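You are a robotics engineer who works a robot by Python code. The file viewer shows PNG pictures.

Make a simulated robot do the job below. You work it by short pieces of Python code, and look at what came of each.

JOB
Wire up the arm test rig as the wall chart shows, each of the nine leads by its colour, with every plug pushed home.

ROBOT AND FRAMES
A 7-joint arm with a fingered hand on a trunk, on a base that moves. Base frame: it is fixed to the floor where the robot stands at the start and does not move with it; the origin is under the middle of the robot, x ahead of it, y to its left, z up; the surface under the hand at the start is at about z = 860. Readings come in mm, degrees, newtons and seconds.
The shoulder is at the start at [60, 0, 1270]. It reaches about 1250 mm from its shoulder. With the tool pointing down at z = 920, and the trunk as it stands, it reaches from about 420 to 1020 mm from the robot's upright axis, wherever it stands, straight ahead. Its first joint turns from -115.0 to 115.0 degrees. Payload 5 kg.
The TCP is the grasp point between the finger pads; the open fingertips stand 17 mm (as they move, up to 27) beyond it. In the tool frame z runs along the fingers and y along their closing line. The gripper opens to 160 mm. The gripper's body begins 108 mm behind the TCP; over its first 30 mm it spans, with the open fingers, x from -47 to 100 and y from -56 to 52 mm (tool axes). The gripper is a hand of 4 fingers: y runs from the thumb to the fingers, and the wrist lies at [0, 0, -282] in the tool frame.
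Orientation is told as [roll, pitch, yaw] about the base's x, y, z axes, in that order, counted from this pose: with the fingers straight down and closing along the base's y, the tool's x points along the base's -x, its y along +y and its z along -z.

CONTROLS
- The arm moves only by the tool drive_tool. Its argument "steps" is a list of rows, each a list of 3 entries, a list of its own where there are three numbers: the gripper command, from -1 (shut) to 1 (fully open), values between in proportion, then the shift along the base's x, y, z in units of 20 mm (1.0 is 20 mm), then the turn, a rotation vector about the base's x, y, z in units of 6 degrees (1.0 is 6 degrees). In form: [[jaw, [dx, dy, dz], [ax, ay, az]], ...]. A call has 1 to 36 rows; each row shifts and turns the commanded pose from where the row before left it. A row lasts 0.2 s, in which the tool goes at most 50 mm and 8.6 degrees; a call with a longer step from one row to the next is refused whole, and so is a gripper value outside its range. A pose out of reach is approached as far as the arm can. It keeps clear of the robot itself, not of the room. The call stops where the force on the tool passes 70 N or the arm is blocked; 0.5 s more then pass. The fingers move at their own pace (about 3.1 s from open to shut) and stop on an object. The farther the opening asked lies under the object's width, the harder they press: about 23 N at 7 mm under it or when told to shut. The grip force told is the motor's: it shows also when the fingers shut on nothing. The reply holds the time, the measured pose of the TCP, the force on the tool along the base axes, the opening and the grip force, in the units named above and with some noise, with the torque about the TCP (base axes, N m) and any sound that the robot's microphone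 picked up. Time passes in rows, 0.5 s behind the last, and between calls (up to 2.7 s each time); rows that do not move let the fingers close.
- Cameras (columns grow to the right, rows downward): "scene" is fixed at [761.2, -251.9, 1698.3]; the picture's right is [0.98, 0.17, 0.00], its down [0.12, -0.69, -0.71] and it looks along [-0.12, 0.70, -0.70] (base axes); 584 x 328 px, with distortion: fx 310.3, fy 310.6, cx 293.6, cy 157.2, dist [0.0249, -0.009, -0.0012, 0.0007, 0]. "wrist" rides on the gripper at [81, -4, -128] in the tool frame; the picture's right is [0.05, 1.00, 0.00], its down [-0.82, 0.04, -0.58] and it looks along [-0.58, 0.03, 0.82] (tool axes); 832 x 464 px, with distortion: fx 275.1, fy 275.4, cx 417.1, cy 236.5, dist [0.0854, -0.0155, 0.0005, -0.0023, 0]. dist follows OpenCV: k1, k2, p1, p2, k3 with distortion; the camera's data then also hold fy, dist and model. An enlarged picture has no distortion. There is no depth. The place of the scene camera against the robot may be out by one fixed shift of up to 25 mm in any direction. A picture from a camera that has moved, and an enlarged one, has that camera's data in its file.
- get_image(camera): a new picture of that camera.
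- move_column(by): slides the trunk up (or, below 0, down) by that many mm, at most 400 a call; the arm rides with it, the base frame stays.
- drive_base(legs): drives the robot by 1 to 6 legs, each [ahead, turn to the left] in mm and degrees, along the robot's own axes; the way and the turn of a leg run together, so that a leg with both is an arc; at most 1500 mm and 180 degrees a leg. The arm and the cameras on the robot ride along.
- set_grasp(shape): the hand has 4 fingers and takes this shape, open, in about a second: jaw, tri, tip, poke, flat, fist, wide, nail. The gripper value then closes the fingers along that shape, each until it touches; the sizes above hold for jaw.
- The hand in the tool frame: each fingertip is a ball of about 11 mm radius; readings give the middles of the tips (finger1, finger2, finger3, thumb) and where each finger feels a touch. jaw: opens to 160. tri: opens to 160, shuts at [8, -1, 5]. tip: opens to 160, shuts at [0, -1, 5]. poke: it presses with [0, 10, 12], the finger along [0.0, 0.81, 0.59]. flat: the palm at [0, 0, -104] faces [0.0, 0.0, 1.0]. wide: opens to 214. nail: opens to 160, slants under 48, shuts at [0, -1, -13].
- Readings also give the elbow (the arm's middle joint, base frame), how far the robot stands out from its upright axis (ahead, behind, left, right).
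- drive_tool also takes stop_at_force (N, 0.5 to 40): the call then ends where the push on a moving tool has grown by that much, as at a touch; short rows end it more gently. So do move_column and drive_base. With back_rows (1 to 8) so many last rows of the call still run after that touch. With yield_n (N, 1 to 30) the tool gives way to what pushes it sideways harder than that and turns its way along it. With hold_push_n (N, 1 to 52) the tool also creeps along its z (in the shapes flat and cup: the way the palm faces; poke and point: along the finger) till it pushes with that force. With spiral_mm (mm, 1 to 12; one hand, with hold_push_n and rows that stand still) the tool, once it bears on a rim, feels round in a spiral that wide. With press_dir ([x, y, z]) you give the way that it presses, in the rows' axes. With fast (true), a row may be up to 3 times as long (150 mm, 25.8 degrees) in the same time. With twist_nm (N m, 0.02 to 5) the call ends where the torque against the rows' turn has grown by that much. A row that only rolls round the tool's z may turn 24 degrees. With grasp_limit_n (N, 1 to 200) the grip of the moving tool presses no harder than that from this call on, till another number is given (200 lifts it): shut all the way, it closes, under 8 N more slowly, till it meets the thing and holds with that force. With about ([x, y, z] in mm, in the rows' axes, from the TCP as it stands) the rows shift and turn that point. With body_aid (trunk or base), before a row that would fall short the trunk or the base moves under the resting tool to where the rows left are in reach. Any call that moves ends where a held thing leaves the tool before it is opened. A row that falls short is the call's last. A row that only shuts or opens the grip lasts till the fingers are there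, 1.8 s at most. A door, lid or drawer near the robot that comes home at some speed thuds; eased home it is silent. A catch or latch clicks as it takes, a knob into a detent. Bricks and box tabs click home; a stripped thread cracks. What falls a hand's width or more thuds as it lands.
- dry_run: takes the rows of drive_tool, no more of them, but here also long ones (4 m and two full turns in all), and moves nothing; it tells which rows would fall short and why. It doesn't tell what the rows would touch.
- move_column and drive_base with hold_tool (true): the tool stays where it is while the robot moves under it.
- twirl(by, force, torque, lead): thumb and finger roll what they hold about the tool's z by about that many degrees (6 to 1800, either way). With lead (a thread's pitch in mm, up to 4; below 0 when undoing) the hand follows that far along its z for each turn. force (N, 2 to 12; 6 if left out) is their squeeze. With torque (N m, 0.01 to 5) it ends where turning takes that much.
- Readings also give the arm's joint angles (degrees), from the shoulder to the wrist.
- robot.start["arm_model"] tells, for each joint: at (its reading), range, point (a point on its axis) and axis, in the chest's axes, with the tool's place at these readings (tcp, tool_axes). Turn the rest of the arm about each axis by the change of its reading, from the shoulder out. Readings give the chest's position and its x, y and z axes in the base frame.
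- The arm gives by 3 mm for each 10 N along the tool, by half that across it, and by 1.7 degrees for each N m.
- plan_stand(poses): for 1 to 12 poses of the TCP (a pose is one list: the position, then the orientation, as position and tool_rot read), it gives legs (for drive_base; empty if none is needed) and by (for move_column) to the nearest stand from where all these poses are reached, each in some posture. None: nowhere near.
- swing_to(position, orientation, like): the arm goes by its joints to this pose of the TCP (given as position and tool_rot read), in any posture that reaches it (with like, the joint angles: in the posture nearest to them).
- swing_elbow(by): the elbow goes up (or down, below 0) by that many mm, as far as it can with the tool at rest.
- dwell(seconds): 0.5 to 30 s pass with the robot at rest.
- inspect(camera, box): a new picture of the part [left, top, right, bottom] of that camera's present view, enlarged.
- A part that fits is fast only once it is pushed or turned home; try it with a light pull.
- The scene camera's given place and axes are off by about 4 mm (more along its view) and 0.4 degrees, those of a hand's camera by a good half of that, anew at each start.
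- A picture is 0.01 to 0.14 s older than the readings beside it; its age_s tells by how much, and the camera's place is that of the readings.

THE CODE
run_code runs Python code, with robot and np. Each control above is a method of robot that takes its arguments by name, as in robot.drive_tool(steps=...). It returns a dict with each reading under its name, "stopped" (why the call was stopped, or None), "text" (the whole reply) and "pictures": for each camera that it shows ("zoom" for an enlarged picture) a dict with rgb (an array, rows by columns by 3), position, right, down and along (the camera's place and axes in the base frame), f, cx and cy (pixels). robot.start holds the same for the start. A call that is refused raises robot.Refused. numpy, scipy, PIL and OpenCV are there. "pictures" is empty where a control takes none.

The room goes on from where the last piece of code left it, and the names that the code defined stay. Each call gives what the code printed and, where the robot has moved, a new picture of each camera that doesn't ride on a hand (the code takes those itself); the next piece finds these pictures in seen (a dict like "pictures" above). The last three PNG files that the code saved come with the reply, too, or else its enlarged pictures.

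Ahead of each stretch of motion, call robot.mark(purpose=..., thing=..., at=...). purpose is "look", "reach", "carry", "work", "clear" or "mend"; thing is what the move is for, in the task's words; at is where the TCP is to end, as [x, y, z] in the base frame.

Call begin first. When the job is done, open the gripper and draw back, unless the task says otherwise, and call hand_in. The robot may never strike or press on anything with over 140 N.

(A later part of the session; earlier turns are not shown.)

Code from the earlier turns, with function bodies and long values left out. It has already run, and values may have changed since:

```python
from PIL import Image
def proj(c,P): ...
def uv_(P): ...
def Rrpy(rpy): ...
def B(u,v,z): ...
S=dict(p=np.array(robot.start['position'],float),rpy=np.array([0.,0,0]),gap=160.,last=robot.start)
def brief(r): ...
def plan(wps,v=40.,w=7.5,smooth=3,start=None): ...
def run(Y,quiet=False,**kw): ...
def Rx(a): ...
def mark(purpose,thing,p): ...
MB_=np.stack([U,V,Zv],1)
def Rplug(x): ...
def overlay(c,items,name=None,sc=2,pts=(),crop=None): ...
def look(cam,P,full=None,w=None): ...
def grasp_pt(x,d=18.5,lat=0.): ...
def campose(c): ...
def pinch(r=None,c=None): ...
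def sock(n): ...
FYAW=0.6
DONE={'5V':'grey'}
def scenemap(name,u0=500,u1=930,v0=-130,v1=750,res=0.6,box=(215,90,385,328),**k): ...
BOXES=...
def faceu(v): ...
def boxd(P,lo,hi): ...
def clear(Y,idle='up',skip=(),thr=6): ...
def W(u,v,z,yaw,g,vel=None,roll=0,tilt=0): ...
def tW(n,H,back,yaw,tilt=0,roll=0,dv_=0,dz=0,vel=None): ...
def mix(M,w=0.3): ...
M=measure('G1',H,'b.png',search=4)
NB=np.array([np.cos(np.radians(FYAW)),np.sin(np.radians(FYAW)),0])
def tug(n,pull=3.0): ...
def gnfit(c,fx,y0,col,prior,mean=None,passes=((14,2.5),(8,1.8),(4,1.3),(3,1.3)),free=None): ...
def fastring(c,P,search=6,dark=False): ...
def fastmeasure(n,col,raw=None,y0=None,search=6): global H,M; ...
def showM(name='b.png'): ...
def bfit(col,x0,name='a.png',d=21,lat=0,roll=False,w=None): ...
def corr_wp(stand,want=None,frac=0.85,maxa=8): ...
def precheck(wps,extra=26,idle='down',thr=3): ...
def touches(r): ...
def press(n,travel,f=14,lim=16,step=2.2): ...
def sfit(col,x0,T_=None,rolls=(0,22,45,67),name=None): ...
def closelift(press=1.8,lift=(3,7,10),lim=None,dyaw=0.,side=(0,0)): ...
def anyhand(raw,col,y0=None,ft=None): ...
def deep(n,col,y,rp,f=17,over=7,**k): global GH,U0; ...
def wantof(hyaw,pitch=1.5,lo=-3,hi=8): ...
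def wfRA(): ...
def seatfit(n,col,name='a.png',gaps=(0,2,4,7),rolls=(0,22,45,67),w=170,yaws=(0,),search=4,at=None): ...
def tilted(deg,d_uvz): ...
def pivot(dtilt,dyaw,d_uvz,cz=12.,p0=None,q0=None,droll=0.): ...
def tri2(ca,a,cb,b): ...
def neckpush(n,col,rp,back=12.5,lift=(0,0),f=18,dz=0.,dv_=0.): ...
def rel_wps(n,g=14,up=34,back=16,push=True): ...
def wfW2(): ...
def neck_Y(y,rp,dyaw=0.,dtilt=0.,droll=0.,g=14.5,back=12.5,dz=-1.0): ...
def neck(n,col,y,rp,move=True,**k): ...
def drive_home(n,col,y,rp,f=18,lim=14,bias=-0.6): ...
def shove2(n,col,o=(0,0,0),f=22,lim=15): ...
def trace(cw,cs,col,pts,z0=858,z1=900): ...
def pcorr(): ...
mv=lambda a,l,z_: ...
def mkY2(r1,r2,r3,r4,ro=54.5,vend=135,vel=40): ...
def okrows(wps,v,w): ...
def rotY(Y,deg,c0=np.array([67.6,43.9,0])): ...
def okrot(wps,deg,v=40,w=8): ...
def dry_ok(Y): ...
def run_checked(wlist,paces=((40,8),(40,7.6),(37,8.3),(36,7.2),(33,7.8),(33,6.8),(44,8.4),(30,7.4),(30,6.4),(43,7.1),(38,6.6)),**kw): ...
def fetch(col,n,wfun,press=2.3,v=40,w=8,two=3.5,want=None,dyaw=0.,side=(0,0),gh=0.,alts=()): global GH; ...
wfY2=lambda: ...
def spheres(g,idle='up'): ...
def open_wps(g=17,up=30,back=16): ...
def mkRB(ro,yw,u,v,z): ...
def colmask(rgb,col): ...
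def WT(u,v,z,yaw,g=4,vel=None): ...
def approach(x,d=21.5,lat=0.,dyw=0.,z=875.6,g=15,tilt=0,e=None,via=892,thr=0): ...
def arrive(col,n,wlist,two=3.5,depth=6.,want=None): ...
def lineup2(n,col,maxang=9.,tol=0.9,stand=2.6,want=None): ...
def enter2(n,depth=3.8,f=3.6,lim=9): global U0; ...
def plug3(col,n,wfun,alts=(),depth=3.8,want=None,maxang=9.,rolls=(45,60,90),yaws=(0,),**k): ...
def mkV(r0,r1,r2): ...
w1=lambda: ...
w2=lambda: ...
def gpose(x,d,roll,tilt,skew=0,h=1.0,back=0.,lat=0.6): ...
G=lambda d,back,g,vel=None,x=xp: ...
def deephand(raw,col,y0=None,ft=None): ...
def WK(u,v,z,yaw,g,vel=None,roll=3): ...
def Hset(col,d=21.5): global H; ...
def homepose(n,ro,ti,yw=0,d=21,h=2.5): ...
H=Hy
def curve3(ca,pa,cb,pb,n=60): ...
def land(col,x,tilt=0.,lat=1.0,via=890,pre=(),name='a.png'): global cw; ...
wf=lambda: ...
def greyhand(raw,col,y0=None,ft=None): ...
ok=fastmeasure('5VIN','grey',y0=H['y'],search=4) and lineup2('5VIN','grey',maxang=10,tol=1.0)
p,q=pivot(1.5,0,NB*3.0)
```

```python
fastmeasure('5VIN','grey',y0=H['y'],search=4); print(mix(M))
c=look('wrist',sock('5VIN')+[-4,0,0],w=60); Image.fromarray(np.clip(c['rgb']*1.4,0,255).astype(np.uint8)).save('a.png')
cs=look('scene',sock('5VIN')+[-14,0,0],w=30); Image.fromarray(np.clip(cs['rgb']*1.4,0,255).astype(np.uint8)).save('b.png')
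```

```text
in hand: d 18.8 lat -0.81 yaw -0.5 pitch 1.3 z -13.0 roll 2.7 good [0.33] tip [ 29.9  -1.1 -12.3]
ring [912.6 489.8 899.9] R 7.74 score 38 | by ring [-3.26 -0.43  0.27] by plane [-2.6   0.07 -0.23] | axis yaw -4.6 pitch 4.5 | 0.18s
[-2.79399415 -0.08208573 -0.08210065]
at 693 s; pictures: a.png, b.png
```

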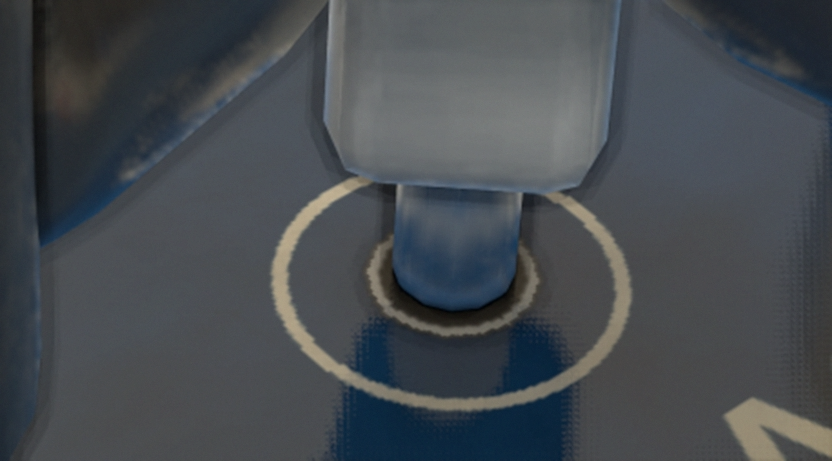

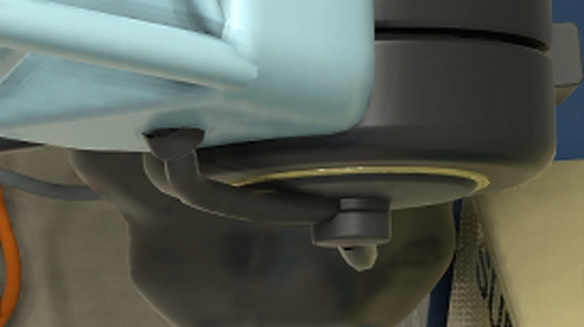

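```python
y=np.array([8.4,0,0,-2,2,44.]); rp=np.array([-7.8,3.2,-4.9])
p_,q_=pivot(6.5,0,[0,0,0])
ok=deep('5VIN','grey',y,rp,g=18,h=2.5,d=21,dq=q_,f=19,over=9.5)
print(ok); y2,rp3=seatfit('5VIN','grey',gaps=(0,2,5,8),rolls=(42,60,85),search=5)
```

```text
deep shift [-4.1  2.1 -2.8]
clear: {'supply': (1.8, 'palm', 1), 'controller': (4.3, 'idle', 6), 'plug OUTA': (2.8, 'nail', 3)} of 7
re-pinched 696.1 None gap 7.5 grip 20.2 [None, [0.4, 5.5, 7.1], None, [0.0, -7.0, 6.4]] [-0.7  0.6 -0.4]
press: t 698.0 stopped stopped in row 7: the force on the tool changed by depth 4.4 force [-5.1  0.2  1.2] gap 7.6 [None, [0.3, 6.0, 7.0], None, [-0.3, -7.1, 6.9]] []
False
seat 5VIN ring [912.6 490.1 899.8] 37 | gap 8.1 yaw -0.2 pitch 0.3 roll 46 good 0.20 | rear - pinch [-7.2  0.8 -1.4]
at 698 s; pictures: scene, a.png
```

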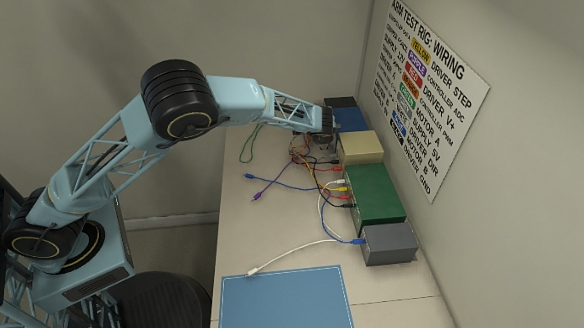

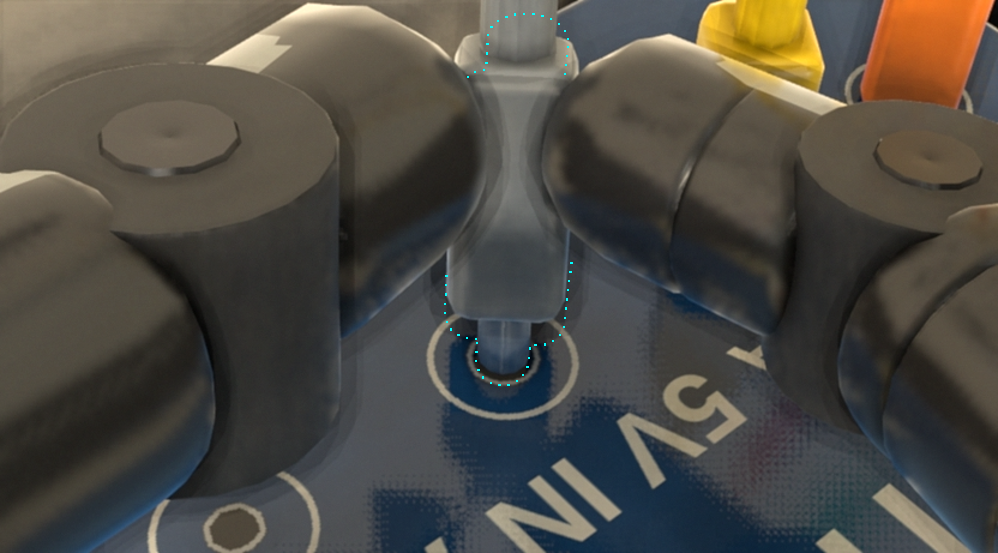

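```python
c=look('wrist',sock('5VIN')+[-20,0,-2],w=150); pt,Rt=campose(c['raw']); ft=S['last']['fingertips']; c['mask']=[]
for P,rr in ((ft[1],11.5),(ft[3],13.5)):
    for dy_,dz_ in ((0,1),(7,-11),(15,-22)):
        q,Z=proj(c,pt+Rt@np.array([0,P[1]+np.sign(P[1])*dy_,P[2]+dz_])); c['mask'].append((q,rr*c['f']/Z))
Q=fastring(c,sock('5VIN'),5)['P']; print(Q,pinch(c=c))
fx=lambda y:np.array([Q[0]-y[0],Q[1]+y[1]-y[0]*np.sin(np.radians(y[3])),Q[2]+y[2]-y[0]*np.sin(np.radians(y[4])),FYAW+y[3],y[4],y[5]])
res=[gnfit(c,fx,[g_,0,0,yw,pi,45],'grey',(3,0.5,0.5,8,8,15)) for g_ in (8,9.5) for yw,pi in ((0,0),(-4,4),(-8,8),(-12,12),(0,10))]
for y_,g_ in res: print(y_.round(1),round(g_,2))
y=max(res,key=lambda t:t[1])[0]; c['rgb']=np.clip(c['rgb']*1.3,0,255).astype(np.uint8); overlay(c,[(fx(y),'grey')],'a.png',1.2)
```

```text
[912.6426704  490.07960118 899.78253118] [884.39362302 488.99613872 900.89546084]
[ 8.7 -0.2 -0.2  1.3 -2.4 46.6] 0.2
[ 8.6 -0.1 -0.  -6.   8.3 44.1] 0.35
[ 8.  -0.1  0.1 -8.1 10.7 44.8] 0.34
[ 7.9 -0.1  0.1 -8.9 11.5 44.9] 0.33
[ 8.   0.1  0.1 -5.1 10.  51.6] 0.18
[ 9.7 -0.1 -0.1 -2.7  3.1 47.7] 0.22
[ 9.5 -0.1 -0.1 -3.7  5.9 43.9] 0.35
[ 9.4 -0.1 -0.  -4.6  6.9 44. ] 0.32
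[ 9.2 -0.1 -0.1 -5.5  7.8 44. ] 0.33
[ 9.7  0.1  0.1 -2.1  5.7 47.2] 0.24
at 698 s; pictures: a.png
```

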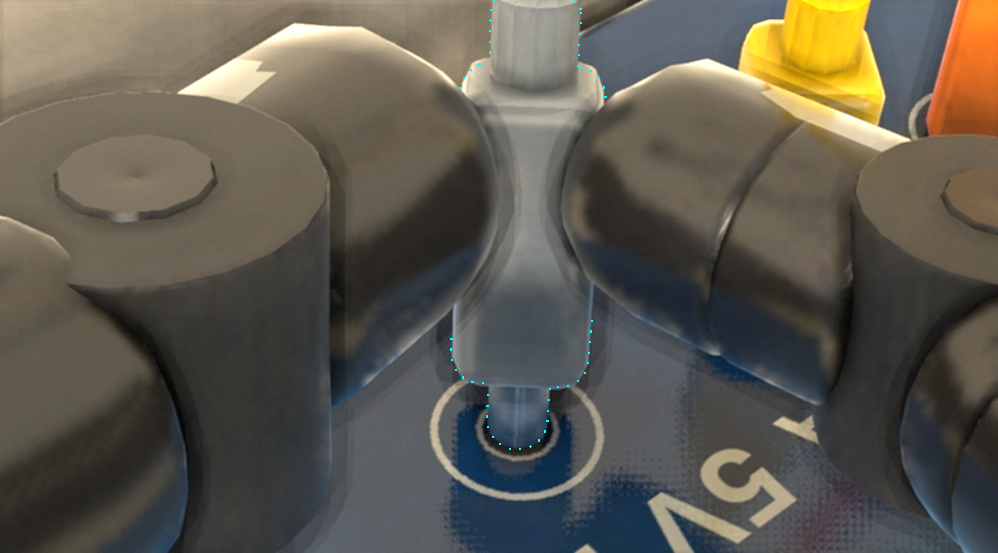

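```python
dl=np.array([0,-29*np.sin(np.radians(5.3)),29*np.sin(np.radians(7.5))]); print(dl)
mark('work','grey plug into CONTROLLER 5V IN',S['p']+B(8,dl[1],dl[2]))
r=run(plan([(S['p']+B(*dl),S['rpy'],0,1.6)],smooth=1),grasp_limit_n=18)
def seat2(n,col,gaps=(2,5,8),name='a.png',roll=45):
    c=look('wrist',sock(n)+[-20,0,-2],w=150); pt,Rt=campose(c['raw']); ft=S['last']['fingertips']; c['mask']=[]
    for P,rr in ((ft[1],11.5),(ft[3],13.5)):
        for dy_,dz_ in ((0,1),(7,-11),(15,-22)):
            q,Z=proj(c,pt+Rt@np.array([0,P[1]+np.sign(P[1])*dy_,P[2]+dz_])); c['mask'].append((q,rr*c['f']/Z))
    Q=fastring(c,sock(n),5)['P']
    fx=lambda y:np.array([Q[0]-y[0],Q[1]+y[1]-y[0]*np.sin(np.radians(y[3])),Q[2]+y[2]-y[0]*np.sin(np.radians(y[4])),FYAW+y[3],y[4],y[5]])
    sr,cr=np.sin(np.radians(roll)),np.cos(np.radians(roll))
    res=[gnfit(c,fx,[g_,0,0,-a*sr,a*cr,roll],col,(3,0.5,0.5,8,8,15)) for g_ in gaps for a in (-5,0,5,10)]
    res.sort(key=lambda t:-t[1]); print([(y_.round(1).tolist(),round(g_,2)) for y_,g_ in res[:3]])
    y=res[0][0]; x=fx(y); rear=x[:3]+Rplug(x)@np.array([-27.3,0,0]); print('ring',Q.round(1),'pinch',pinch(c=c).round(1),'rear-pinch',(rear-pinch(c=c)).round(1))
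    c['rgb']=np.clip(c['rgb']*1.3,0,255).astype(np.uint8); overlay(c,[(x,col)],name,1.2); return y,rear-pinch(c=c)
y,rp=seat2('5VIN','grey',gaps=(7,9))
```

```text
[ 0.         -2.67874704  3.78525957]
stopped: None | uvz [884.8 482.  909.7] | time=699.1 position=[726.2, 698.4, 909.7] tool_rot=[42.8, -8.7, 8.2] contact_force=[-3.8, -1.1, -0.7] wrist_torque=[-0.03, 0.08, 0.01] finger_gap=6.9 grip_force=18.4 fingertips=[[30.6, 94.4, 4.8], [0.1, 12.4, 6.5], [-29.5, 95.0, 3.9], [-0.2, -16.2, 3.5]] joint angles=[26.7, 46.1, 31.7, 89.5, 30.9, 26.5, -95.0]
   > touch: [-, [0.6, 4.3, 6.5], -, [0.4, -7.3, 8.3]]
   > joints allow a turn about the tool's z of: [290.0, 0.0]
   err [ 2.3 -0.7  0.7] rows 3
[([8.8, 0.0, 0.1, -4.0, 3.8, 43.7], 0.32), ([8.8, 0.0, 0.1, -3.9, 3.9, 44.6], 0.31), ([9.8, -0.0, -0.0, 1.1, -1.5, 44.4], 0.29)]
ring [912.6 488.  899.7] pinch [884.  484.2 905.4] rear-pinch [-7.3  6.  -8. ]
at 699 s; pictures: scene, a.png
```

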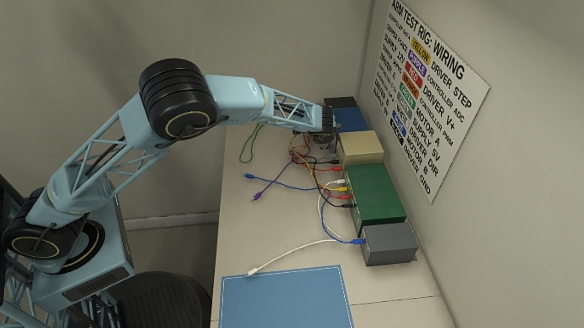

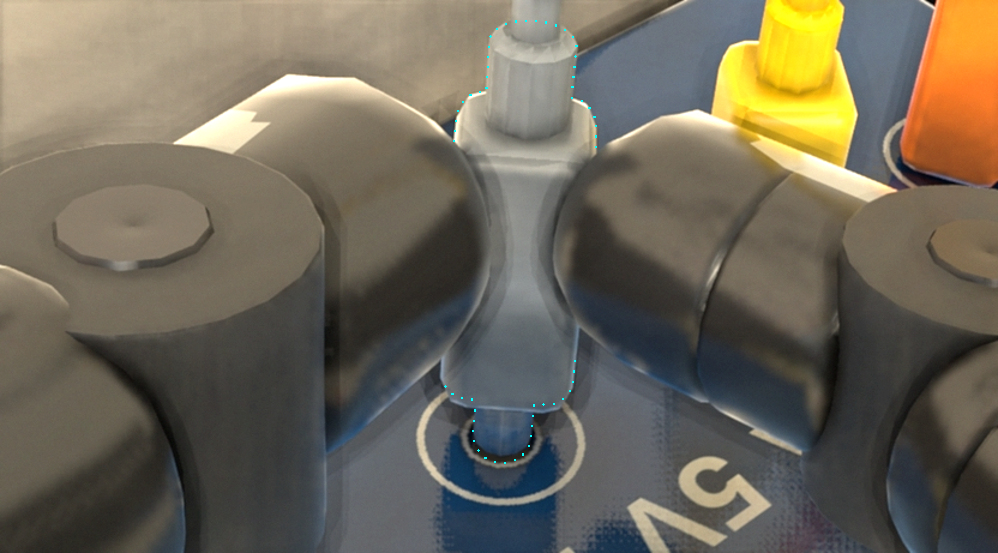

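```python
p0=S['p'].copy(); q0=S['rpy'].copy(); pa=p0+B(-1.2,0,0); pb=pa+B(-0.3,488.5-484.2,897.4-905.4)
Y=np.vstack([np.r_[p0,q0,0],np.r_[pa,q0,17],np.r_[pa,q0,17],plan([(pb,q0,17,3.5)],smooth=1,start=(pa,q0,17))[1:],np.r_[pb,q0,17]])
clear(Y[1:],'both',thr=5)
r=run(Y,grasp_limit_n=20)
y,rp=seat2('5VIN','grey',gaps=(7,9))
```

```text
clear: {'controller': (-1.0, 'idle', 4), 'plug OUTA': (0.3, 'nail', 4)} of 6
stopped: None | uvz [883.2 486.  901.9] | time=700.7 position=[723.7, 701.8, 901.9] tool_rot=[43.0, -8.9, 8.1] contact_force=[0.5, 0.0, 0.3] wrist_torque=[-0.01, 0.02, -0.01] finger_gap=17.0 grip_force=0.1 fingertips=[[30.2, 112.9, -5.8], [-0.3, 18.0, 6.1], [-29.4, 114.1, -7.1], [-0.1, -20.2, 3.6]] joint angles=[26.6, 46.7, 32.1, 89.8, 31.0, 25.4, -95.4]
   > joints allow a turn about the tool's z of: [290.0, 0.0]
   err [ 2.4 -1.1  0.9] rows 6
[([8.8, 0.1, 0.1, 4.6, -0.7, 50.3], 0.1), ([7.8, 0.1, 0.1, 3.2, 0.2, 47.3], 0.09), ([8.7, 0.1, 0.1, 3.0, 1.1, 49.9], 0.09)]
ring [912.6 489.9 900.7] pinch [883.9 489.9 898.3] rear-pinch [-7.3 -3.   3. ]
at 701 s; pictures: scene, a.png
```

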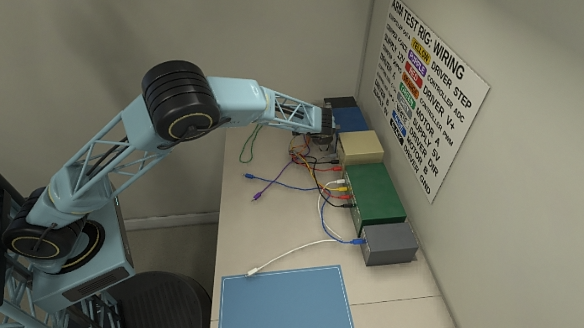

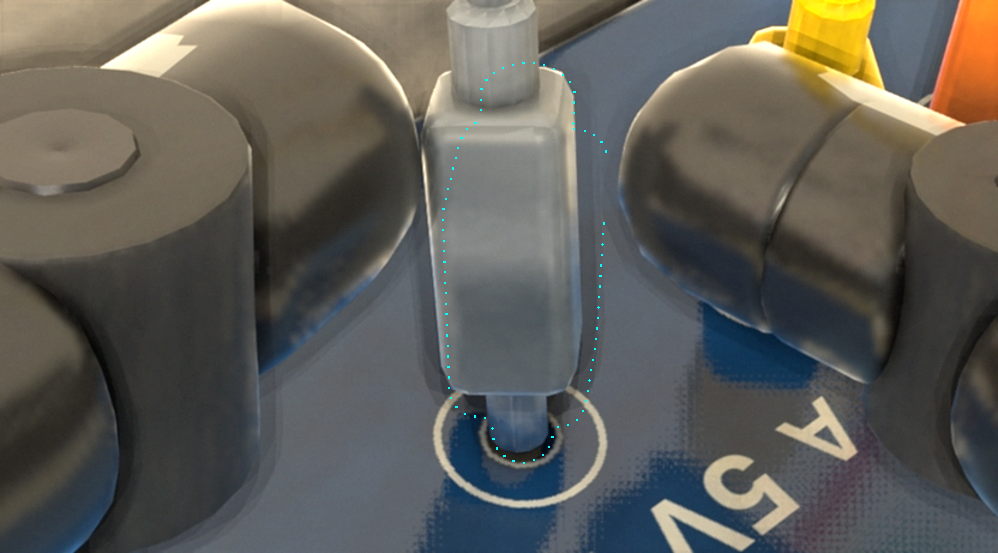

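```python
c=look('wrist',sock('5VIN')+[-20,0,-2],w=150); c['mask']=[]
Q=fastring(c,sock('5VIN'),5)['P']
fx=lambda y:np.array([Q[0]-y[0],Q[1]+y[1]-y[0]*np.sin(np.radians(y[3])),Q[2]+y[2]-y[0]*np.sin(np.radians(y[4])),FYAW+y[3],y[4],y[5]])
res=[gnfit(c,fx,[g_,0,-0.3,yw,pi,45],'grey',(2,0.6,0.6,8,8,15)) for g_ in (8.5,10) for yw,pi in ((2,8),(0,12),(-3,16),(4,12))]
res.sort(key=lambda t:-t[1])
for y_,g_ in res[:5]: x=fx(y_); P=x[:3]+Rplug(x)@np.array([-21,0,0]); print(y_.round(1),round(g_,2),'in hand',(Rrpy(S['rpy']).T@B(*(P-pinch(c=c)))).round(1))
y=res[0][0]; c['rgb']=np.clip(c['rgb']*1.3,0,255).astype(np.uint8); overlay(c,[(fx(y),'grey')],'a.png',1.2); print(Q,pinch(c=c))
```

```text
[ 9.5 -0.1 -0.2 -1.2 10.6 46.2] 0.38 in hand [ 2.  -2.   2.4]
[ 9.4 -0.1 -0.3 -1.6 11.2 46.8] 0.37 in hand [ 1.9 -2.1  2.8]
[ 9.6 -0.1 -0.3 -0.4  9.6 45.4] 0.36 in hand [ 2.  -2.   1.7]
[ 9.3 -0.  -0.3 -0.4  9.6 45.9] 0.35 in hand [ 1.7 -2.   1.8]
[ 8.3 -0.1 -0.2 -3.3 13.5 48.3] 0.35 in hand [ 0.9 -2.1  4.2]
[912.6426704  489.92960118 900.71753118] [883.93848083 489.90888559 898.29253285]
at 701 s; pictures: a.png
```

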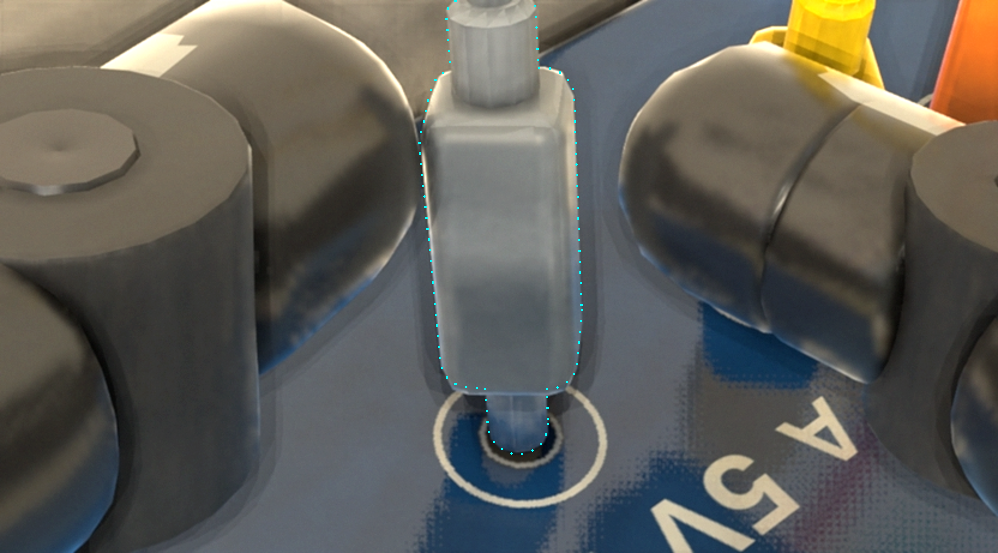

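```python
p0=S['p'].copy(); q0=S['rpy'].copy(); p1=p0+B(0.3,-1.2,4.8)
Y=np.vstack([np.r_[p0,q0,17],np.r_[p0,q0,0],plan([(p1,q0,0,1.7)],smooth=1,start=(p0,q0,0))[1:]])
r=run(Y,grasp_limit_n=10)
def seat2(n,col,gaps=(2,5,8),name='a.png',roll=45,starts=((0,0),(-4,4),(0,7),(4,0),(2,-4),(-6,9))):
    c=look('wrist',sock(n)+[-20,0,-2],w=150); pt,Rt=campose(c['raw']); ft=S['last']['fingertips']; c['mask']=[]
    for P,rr in ((ft[1],11.5),(ft[3],13.5)):
        for dy_,dz_ in ((0,1),(7,-11),(15,-22)):
            q,Z=proj(c,pt+Rt@np.array([0,P[1]+np.sign(P[1])*dy_,P[2]+dz_])); c['mask'].append((q,rr*c['f']/Z))
    Q=fastring(c,sock(n),5)['P']
    fx=lambda y:np.array([Q[0]-y[0],Q[1]+y[1]-y[0]*np.sin(np.radians(y[3])),Q[2]+y[2]-y[0]*np.sin(np.radians(y[4])),FYAW+y[3],y[4],y[5]])
    res=[gnfit(c,fx,[g_,0,0,a,b,roll],col,(3,0.5,0.5,8,8,15)) for g_ in gaps for a,b in starts]
    res.sort(key=lambda t:-t[1]); print([(y_.round(1).tolist(),round(g_,2)) for y_,g_ in res[:4]])
    y=res[0][0]; x=fx(y); rear=x[:3]+Rplug(x)@np.array([-27.3,0,0]); print('ring',Q.round(1),'pinch',pinch(c=c).round(1),'rear-pinch',(rear-pinch(c=c)).round(1))
    c['rgb']=np.clip(c['rgb']*1.3,0,255).astype(np.uint8); overlay(c,[(x,col)],name,1.2); return y,rear-pinch(c=c)
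y,rp=seat2('5VIN','grey',gaps=(8,9.5))
```

```text
stopped: None | uvz [882.4 484.7 906.8] | time=702.5 position=[723.2, 700.4, 906.8] tool_rot=[43.0, -8.8, 8.1] contact_force=[-0.9, -0.9, -1.7] wrist_torque=[-0.04, 0.05, 0.01] finger_gap=9.4 grip_force=10.4 fingertips=[[30.3, 97.8, 3.3], [-0.2, 14.6, 6.5], [-30.4, 103.5, 2.1], [-0.4, -15.4, 4.1]] joint angles=[26.6, 46.3, 32.0, 89.8, 30.9, 25.8, -95.0]
   > touch: [-, [0.0, 6.1, 6.8], -, [0.0, -6.1, 3.6]]
   > joints allow a turn about the tool's z of: [290.0, 0.0]
   err [ 1.3 -1.4  1. ] rows 4
[([9.9, -0.0, 0.1, -3.9, 0.7, 42.8], 0.33), ([10.1, 0.0, 0.1, -0.7, -2.2, 42.7], 0.3), ([10.1, 0.1, 0.1, -0.8, -1.9, 41.4], 0.3), ([8.6, 0.1, 0.2, -4.6, 2.1, 41.4], 0.29)]
ring [912.6 489.5 899.6] pinch [882.8 488.4 902. ] rear-pinch [-7.4  3.3 -2.7]
at 703 s; pictures: scene, a.png
```

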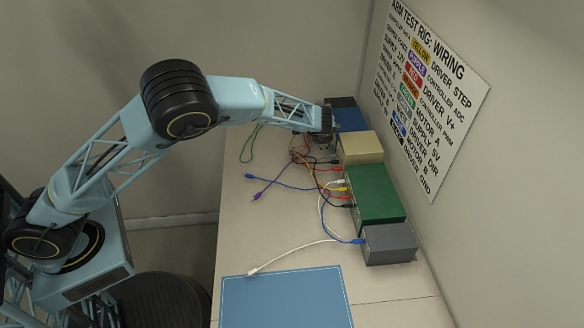

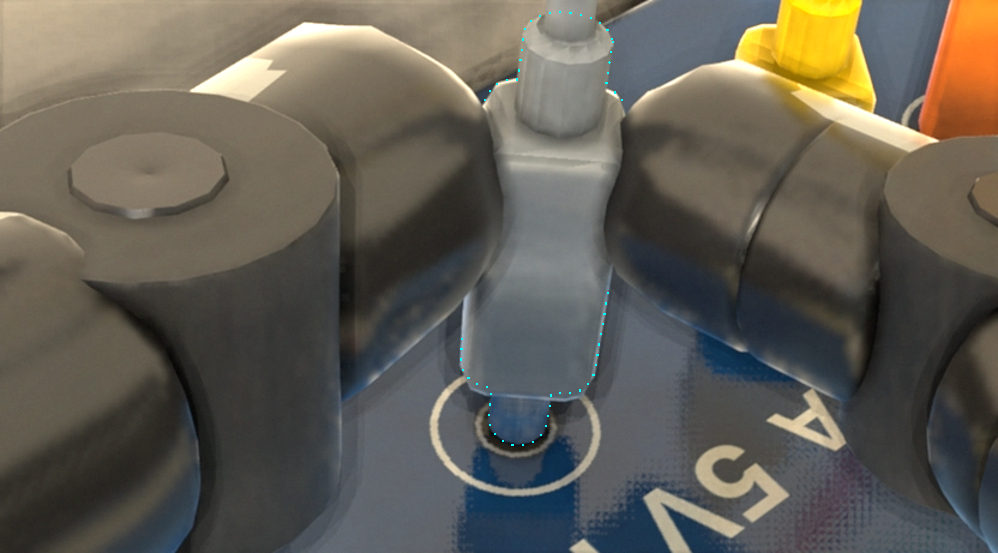

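```python
r=run(plan([(S['p']+B(0.8,-1.4,-0.3),S['rpy'],0,1.7)],smooth=1),grasp_limit_n=20,quiet=True)
U0=uv_(r['position'])[0]-1.5
ok=press('5VIN',9.5+9,f=19,lim=20)
y2,rp3=seat2('5VIN','grey',gaps=(0,3,7))
```

```text
press: t 705.5 stopped stopped in row 9: the force on the tool changed by depth 9.5 force [-7.3 -0.2  0.5] gap 9.9 [None, [-0.4, 5.9, 4.5], None, [0.0, -6.5, 3.3]] ['heard: snap']
[([0.2, 0.1, 0.1, -4.5, 4.7, 41.6], 0.39), ([0.4, 0.0, 0.2, -4.0, 4.3, 41.7], 0.37), ([0.1, 0.1, 0.1, -4.6, 5.3, 42.3], 0.37), ([0.6, 0.1, 0.2, -2.4, 2.8, 42.7], 0.36)]
ring [912.6 488.5 902.1] pinch [892.8 486.8 903.4] rear-pinch [-7.5  3.6 -3.4]
at 705 s; pictures: scene, a.png
```

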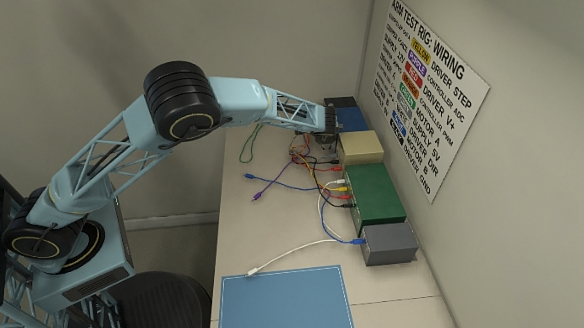

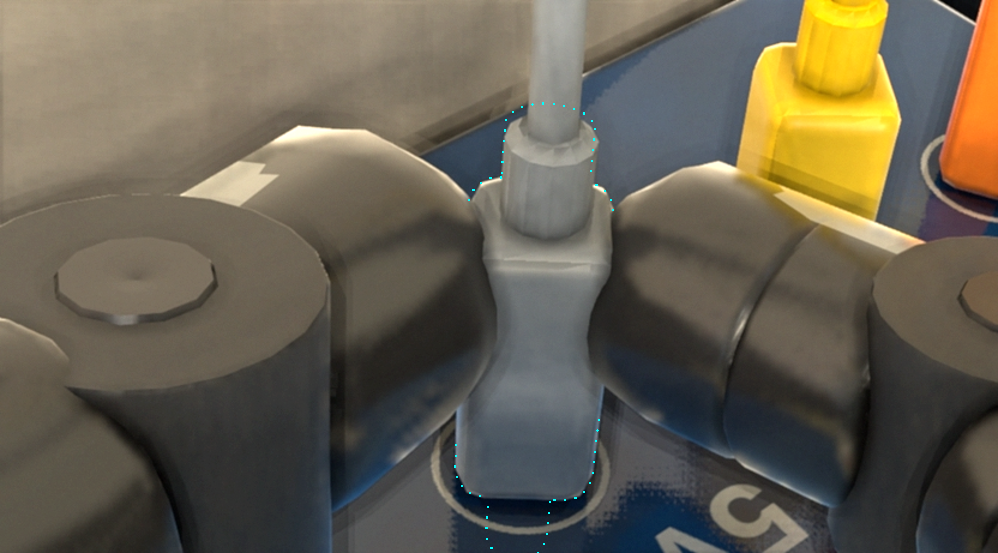

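```python
tug('5VIN'); fasthand=anyhand
T=scenemap('a.png',u0=520,u1=930,v0=-100,v1=680,res=0.62)
xb=sfit('blue',[578,330,155],T,name='b.png'); xs=sfit('purple',[604,218,-138],T,name='c.png')
```

```text
tug: moved -0.4 force [ 4.9 -0.4 -0.5] []
scene fit blue [577.9 326.8 867.5 155.9   0.  -14.8] [(0.58, -1), (0.58, 22), (0.58, 32), (0.58, -15)]
scene fit purple [ 608.5  217.4  867.3 -134.3    0.   -12.3] [(0.51, -4), (0.49, 24), (0.49, 41), (0.52, -12)]
at 706 s; pictures: scene, a.png, b.png, c.png
```

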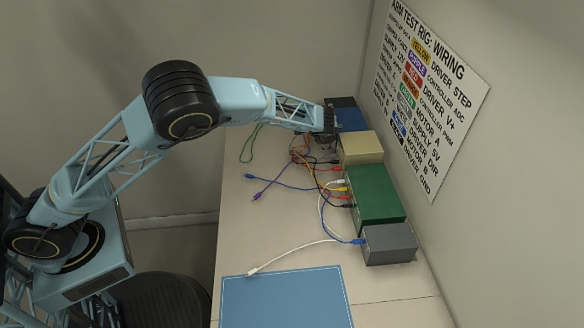

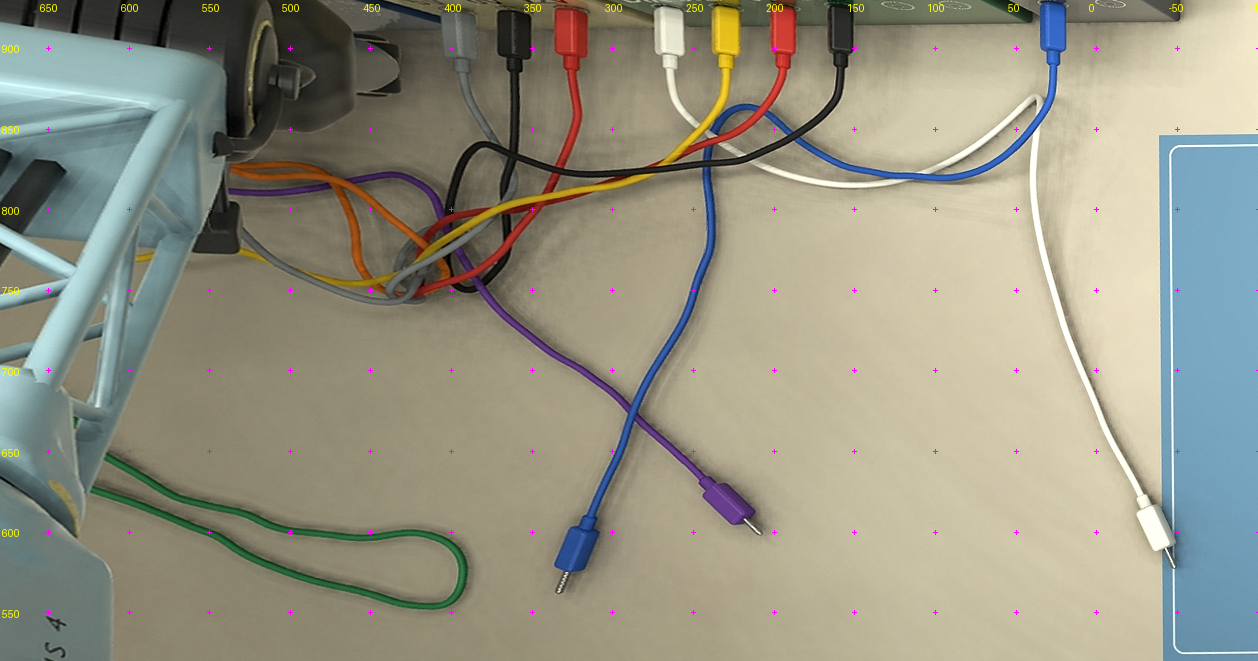

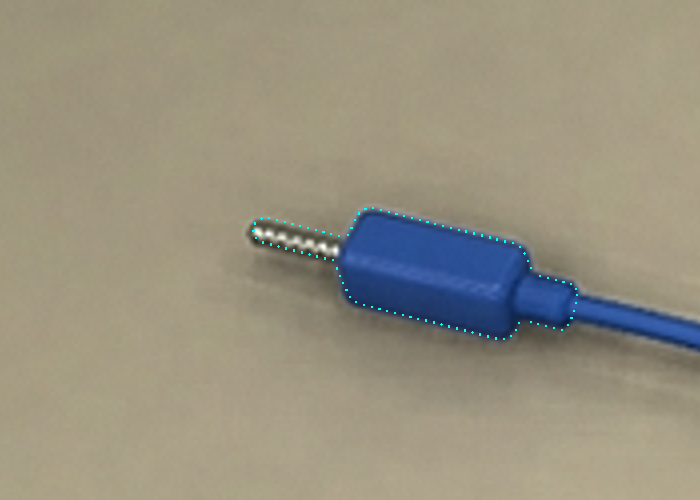

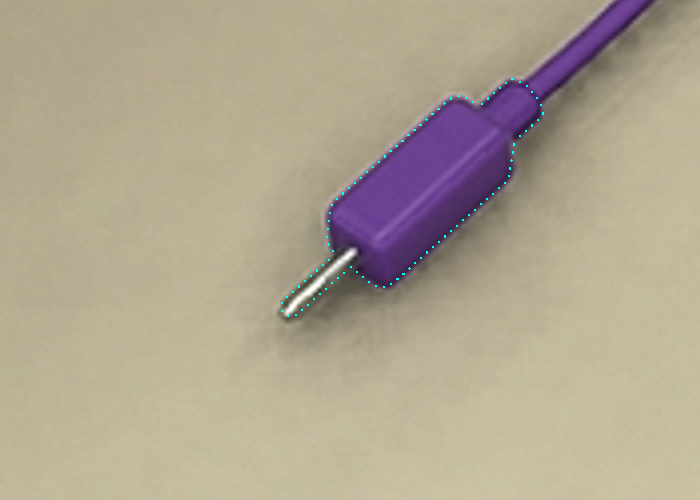

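```python
w0=open_wps(g=17,up=30,back=16)
g_=grasp_pt(xb,21.5)+[2,2]; yb=xb[3]-360
wps=w0+[W(810,450,965,-14,15,roll=16,tilt=4),W(740,400,965,-85,15),W(g_[0]+25,g_[1]+8,935,-170,15),W(g_[0],g_[1],903,yb,15,14)]
Y=plan(wps,v=40,w=8.2); clear(Y[1:],'up',thr=6); print(len(Y))
ok=dry_ok(Y[:37]) and dry_ok(np.vstack([Y[:1],Y[7:]])); print(ok)
if ok:
    mark('clear','grey plug in CONTROLLER 5V IN',wps[2][0]); r=run(Y[:7],quiet=True)
    mark('reach','blue plug, to lift its cord off the purple one',wps[-1][0]); r=run(Y[6:],grasp_limit_n=9)
    S['p']=np.array(r['position'])+[0,0,0.8]
    x,off,dy,cw=bfit('blue',np.r_[xb[0]+2,xb[1]+2,866.2,xb[3],0,0],'a.png',d=21.5,roll=True,w=200)
```

```text
clear: {'plug 5VIN': (-6.9, 'thumb', 0)} of 34
35
True
stopped: None | uvz [597.8 321.7 906.1] | time=714.6 position=[491.7, 468.0, 906.1] tool_rot=[0.3, 0.0, 171.2] contact_force=[0.1, -0.8, -0.9] wrist_torque=[0.0, 0.03, 0.0] finger_gap=15.9 grip_force=0.1 fingertips=[[29.7, 125.5, -14.4], [0.1, 18.1, 6.1], [-30.2, 122.3, -12.9], [0.6, -20.3, 4.0]] joint angles=[-26.8, 20.2, -25.2, 119.4, 12.1, 43.1, 133.2]
   > joints allow a turn about the tool's z of: [0.0, -300.0]
   err [-2.1  1.1 -1.8] rows 28
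bench fit blue [ 5.835e+02  3.286e+02  8.650e+02  1.560e+02  0.000e+00 -8.000e-01] good 0.48 off [ 3.2 -3.5] = ahead/left [-4.4  1.9] dyaw 0.1 pinch [599.9 323.3 900.4]
at 715 s; pictures: scene, a.png
```

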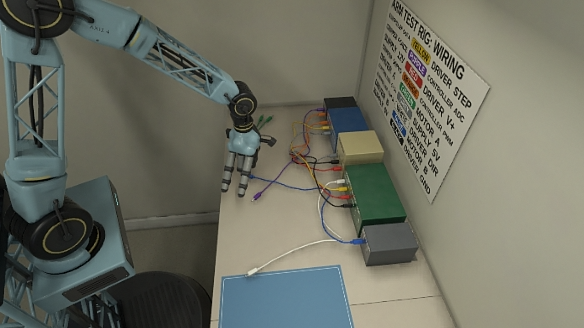

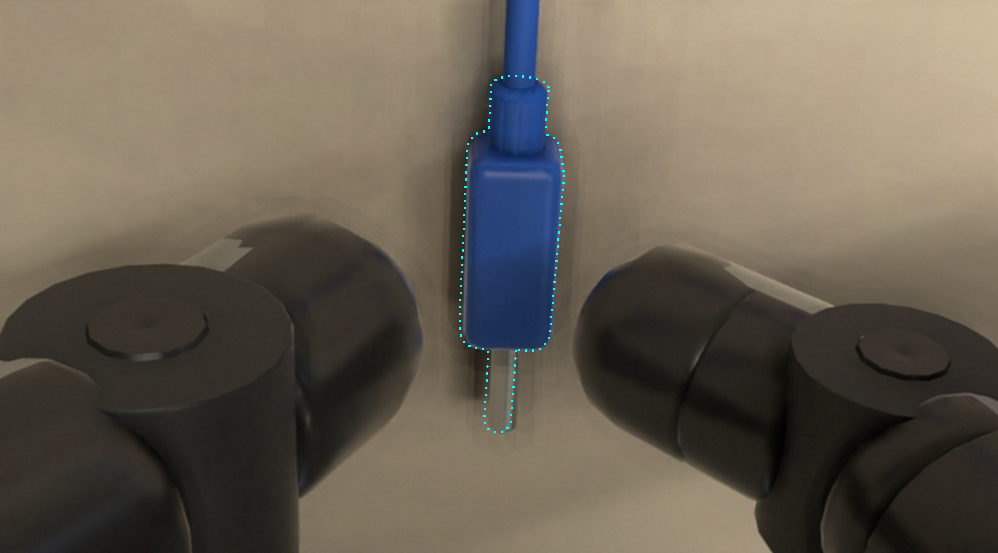

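```python
x=land('blue',x,tilt=0,name='a.png')
x,off,dy,cw=bfit('blue',x,None,d=21.5,lat=1.0,w=200)
if np.hypot(*off)<2.5 and abs(dy)<4:
    wps=[W(625,280,925,-190,0,22),W(680,160,930,-150,0),W(725,78,895,-125,0,20),W(725,76,879,-125,0,7)]
    if precheck(wps,extra=0):
        mark('carry','blue plug, aside from the purple lead',wps[-1][0]); GH=0.
        r=closelift(press=3.0)
        if touches(r)[1] is not None:
            r=run_checked([wps],quiet=True)
            if not r['stopped']:
                r=run(plan([(S['p']+[0,0,-8],S['rpy'],0,3)],smooth=1),stop_at_force=2.0)
            else: brief(r)
```

```text
bench fit blue [ 5.824e+02  3.268e+02  8.653e+02  1.563e+02 -2.000e-01 -2.000e-01] good 0.48 off [0.6 0.6] = ahead/left [-0.3 -0.8] dyaw 0.5 pinch [601.1 316.6 878.3]
stopped: stopped in row 4: the force on the tool changed by as much as was asked; the commanded pose now lies on the row's line, as far along as the tool got | uvz [600.7 316.7 879.1] | time=717.4 position=[495.8, 464.0, 879.1] tool_rot=[0.3, 0.0, 171.1] contact_force=[-0.1, -0.2, 0.5] wrist_torque=[0.03, 0.01, 0.03] finger_gap=16.0 grip_force=0.1 fingertips=[[29.7, 125.5, -14.4], [0.1, 18.1, 6.1], [-30.2, 122.3, -12.9], [0.6, -20.3, 4.0]] joint angles=[-25.4, 22.5, -24.3, 120.5, 13.9, 39.9, 131.1]
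   > touch: [-, -, -, [-0.7, -23.2, 19.3]]
   > joints allow a turn about the tool's z of: [10.0, -270.0]
   > stopped in row 4: the force on the tool changed by as much as was asked; the commanded pose now lies on the row's line, as far along as the tool got
   err [0. 0. 0.] rows 4
bench fit blue [ 5.825e+02  3.275e+02  8.650e+02  1.563e+02 -2.000e-01 -1.200e+00] good 0.48 off [0.6 0.4] = ahead/left [-0.4 -0.6] dyaw 0.5 pinch [601.2 317.5 873.6]
bench fit blue [ 5.825e+02  3.274e+02  8.650e+02  1.566e+02 -2.000e-01 -3.000e-01] good 0.49 off [0.6 0.4] = ahead/left [-0.4 -0.6] dyaw 0.8 pinch [601.2 317.5 873.6]
clear: {'bench': (4.5, 'nail', 16)} of 17
18 rows
lifted: t 719.6 stopped None gap 11.4 grip 9.1 [[30.3, 97.7, 3.1], [0.6, 12.9, 5.0], [-29.6, 100.3, 3.0], [0.0, -16.4, 3.8]] [None, [-0.6, 5.4, 5.9], None, [-0.2, -7.0, 5.8]]
pace 40 8 17
stopped: stopped in row 3: the force on the tool changed by as much as was asked; the commanded pose now lies on the row's line, as far along as the tool got | uvz [727.5  77.1 878.2] | time=724.5 position=[681.4, 266.3, 878.2] tool_rot=[-0.2, 0.0, -109.4] contact_force=[-0.6, -0.5, 0.9] wrist_torque=[0.02, -0.02, 0.04] finger_gap=11.6 grip_force=9.2 fingertips=[[30.3, 97.7, 3.1], [0.6, 12.9, 5.0], [-29.6, 100.3, 3.0], [0.0, -16.4, 3.8]] joint angles=[12.1, 26.3, -12.9, 112.3, 8.6, 42.5, 29.7]
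   > touch: [-, [0.4, 5.3, 5.9], -, [-0.2, -7.9, 7.5]]
   > joints allow a turn about the tool's z of: [170.0, -70.0]
   > stopped in row 3: the force on the tool changed by as much as was asked; the commanded pose now lies on the row's line, as far along as the tool got
   err [0. 0. 0.] rows 3
at 724 s; pictures: scene, a.png
```

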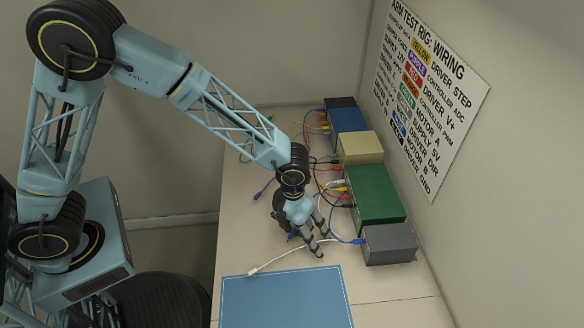

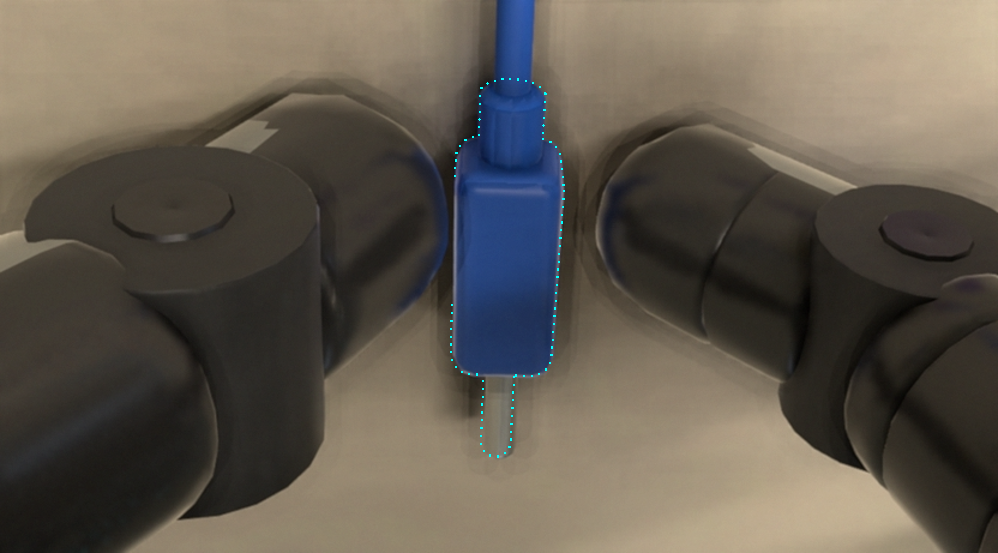

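```python
g_=grasp_pt(xs,21.5)+[3,2]; p0=S['p'].copy(); q0=S['rpy'].copy()
wps=[(p0+[0,0,0.5],q0,20),(p0+[0,0,22],q0,20,10),W(690,140,925,-128,17),W(g_[0],g_[1],903,xs[3],15,18,tilt=3)]
Y=plan(wps,v=35,w=8)
if dry_ok(Y):
    mark('clear','blue plug',wps[1][0]); r=run(Y[:6],quiet=True)
    mark('reach','purple plug',wps[-1][0]); r=run(Y[5:],grasp_limit_n=9); S['p']=np.array(r['position'])+[0,0,0.8]
    x,off,dy,cw=bfit('purple',np.r_[xs[0]+3,xs[1]+2,866.2,xs[3],0,0],'a.png',d=21.5,roll=True,w=200)
T=scenemap('b.png',u0=520,u1=930,v0=-100,v1=680,res=0.62)
```

```text
stopped: None | uvz [624.5 233.9 906.9] | time=728.6 position=[540.6, 390.4, 906.9] tool_rot=[0.4, -3.0, -119.3] contact_force=[-0.3, -0.2, 0.0] wrist_torque=[-0.02, 0.0, 0.01] finger_gap=16.3 grip_force=0.1 fingertips=[[29.8, 124.3, -14.4], [0.4, 18.2, 5.5], [-30.4, 124.8, -14.4], [0.1, -19.5, 4.0]] joint angles=[-7.9, 18.9, -13.7, 119.7, 3.9, 44.6, 61.5]
   > joints allow a turn about the tool's z of: [110.0, -200.0]
   err [-1.9 -1.6 -1. ] rows 10
bench fit purple [ 6.128e+02  2.213e+02  8.655e+02 -1.302e+02 -1.000e-01 -1.700e+00] good 0.43 off [1.4 3.7] = ahead/left [-3.8 -1.3] dyaw 4.2 pinch [625.3 234.  901.9]
at 729 s; pictures: scene, a.png, b.png
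```

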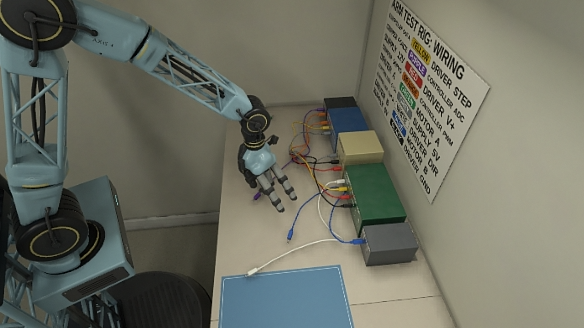

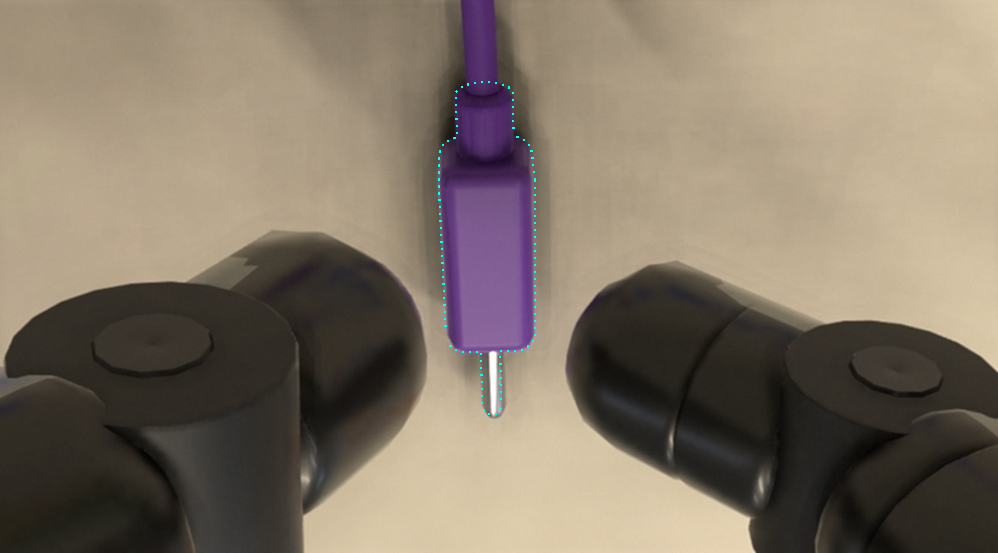

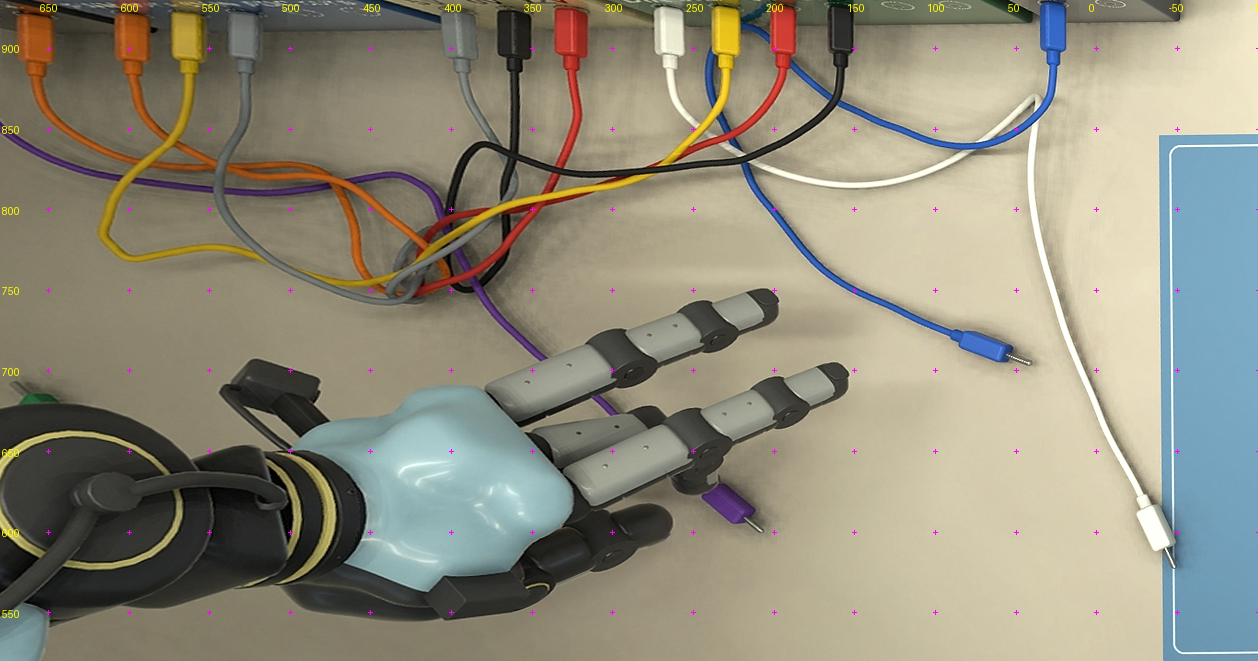

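```python
PROLL={'OUTA':40,'5VIN':42,'PWM':10,'G2':10,'G1':5,'5V':5,'0V':5,'12V':10,'DIR':10,'STEP':45,'V+':45,'GND':45,'MB':10}
def clr(y,idle='down',extra=()):
    nm,sp=spheres(y[6],idle); nm=list(nm); g=max(y[6],4)/2
    add=[(sx,-g-15,18.,1.2) for sx in(-8,8)]+[(sx,g+12,18.,1.) for sx in(-8,8)]; nm+=['nail']*4; sp=np.vstack([sp,add])
    P=(sp[:,:3]@Rrpy(y[3:6]).T+y[:3])@MB_; rr=sp[:,3]; Pf=P.copy(); Pf[:,0]-=faceu(P[:,1])
    ob={k:boxd(Pf,np.array([0,a,0]),np.array([130,b,t])) for k,(a,b,t) in BOXES.items()}; ob['bench']=P[:,2]-860.2
    for n in list(DONE)+list(extra):
        s=sock(n); L=(Pf-[0,s[1],900.2])@Rx(PROLL.get(n,10))
        d1=boxd(L,np.array([-26,-4.7,-4.7]),np.array([0,4.7,4.7]))-1.3
        d2=np.hypot(np.maximum(0,np.maximum(-35.3-L[:,0],L[:,0])),np.maximum(0,np.hypot(L[:,1],L[:,2])-3.75))
        ob['plug '+n]=np.minimum(d1,d2)
    out=[(round(float((d-rr).min()),1),k,nm[int(np.argmin(d-rr))]) for k,d in ob.items()]
    return sorted(out)
Hset('purple'); H['tip']=np.array([34.9,-0.6,-14.0])
def scan(n,posef,yaws,rolls,tilts,extra=(),idle='down'):
    for yw in yaws:
        best_=[]
        for ro in rolls:
            for ti in tilts:
                c_=clr(posef(yw,ro,ti),idle,extra); best_.append((c_[0][0],ro,ti,c_[:3]))
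        best_.sort(key=lambda t:-t[0])
        for b in best_[:2]: print(n,'yaw',yw,'roll',b[1],'tilt',b[2],b[3])
ent=lambda n:(lambda yw,ro,ti:np.r_[tW(n,H,-3,yw,ti,ro)[0],tW(n,H,-3,yw,ti,ro)[1],11])
scan('ADC',ent('ADC'),(3,5,7,9),(8,12,16,20,24,28),(3,5,7))
```

```text
ADC yaw 3 roll 8 tilt 7 [(-3.8, 'controller', 'idle'), (4.4, 'plug PWM', 'idle'), (5.1, 'plug 5VIN', 'finger')]
ADC yaw 3 roll 12 tilt 7 [(-3.9, 'controller', 'idle'), (5.9, 'plug 5VIN', 'finger'), (11.0, 'plug PWM', 'idle')]
ADC yaw 5 roll 8 tilt 7 [(-0.5, 'controller', 'idle'), (4.5, 'plug PWM', 'idle'), (6.4, 'plug 5VIN', 'finger')]
ADC yaw 5 roll 12 tilt 7 [(-0.7, 'controller', 'idle'), (7.1, 'plug 5VIN', 'finger'), (11.1, 'plug PWM', 'idle')]
ADC yaw 7 roll 8 tilt 7 [(2.7, 'controller', 'idle'), (4.6, 'plug PWM', 'idle'), (7.7, 'plug 5VIN', 'finger')]
ADC yaw 7 roll 12 tilt 7 [(2.5, 'controller', 'idle'), (8.4, 'plug 5VIN', 'finger'), (11.3, 'plug PWM', 'idle')]
ADC yaw 9 roll 12 tilt 7 [(5.7, 'controller', 'idle'), (9.7, 'plug 5VIN', 'finger'), (11.5, 'plug PWM', 'idle')]
ADC yaw 9 roll 12 tilt 5 [(5.4, 'controller', 'idle'), (9.7, 'supply', 'thumb'), (10.2, 'plug 5VIN', 'finger')]
at 729 s; pictures: none, as the robot has not moved
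```

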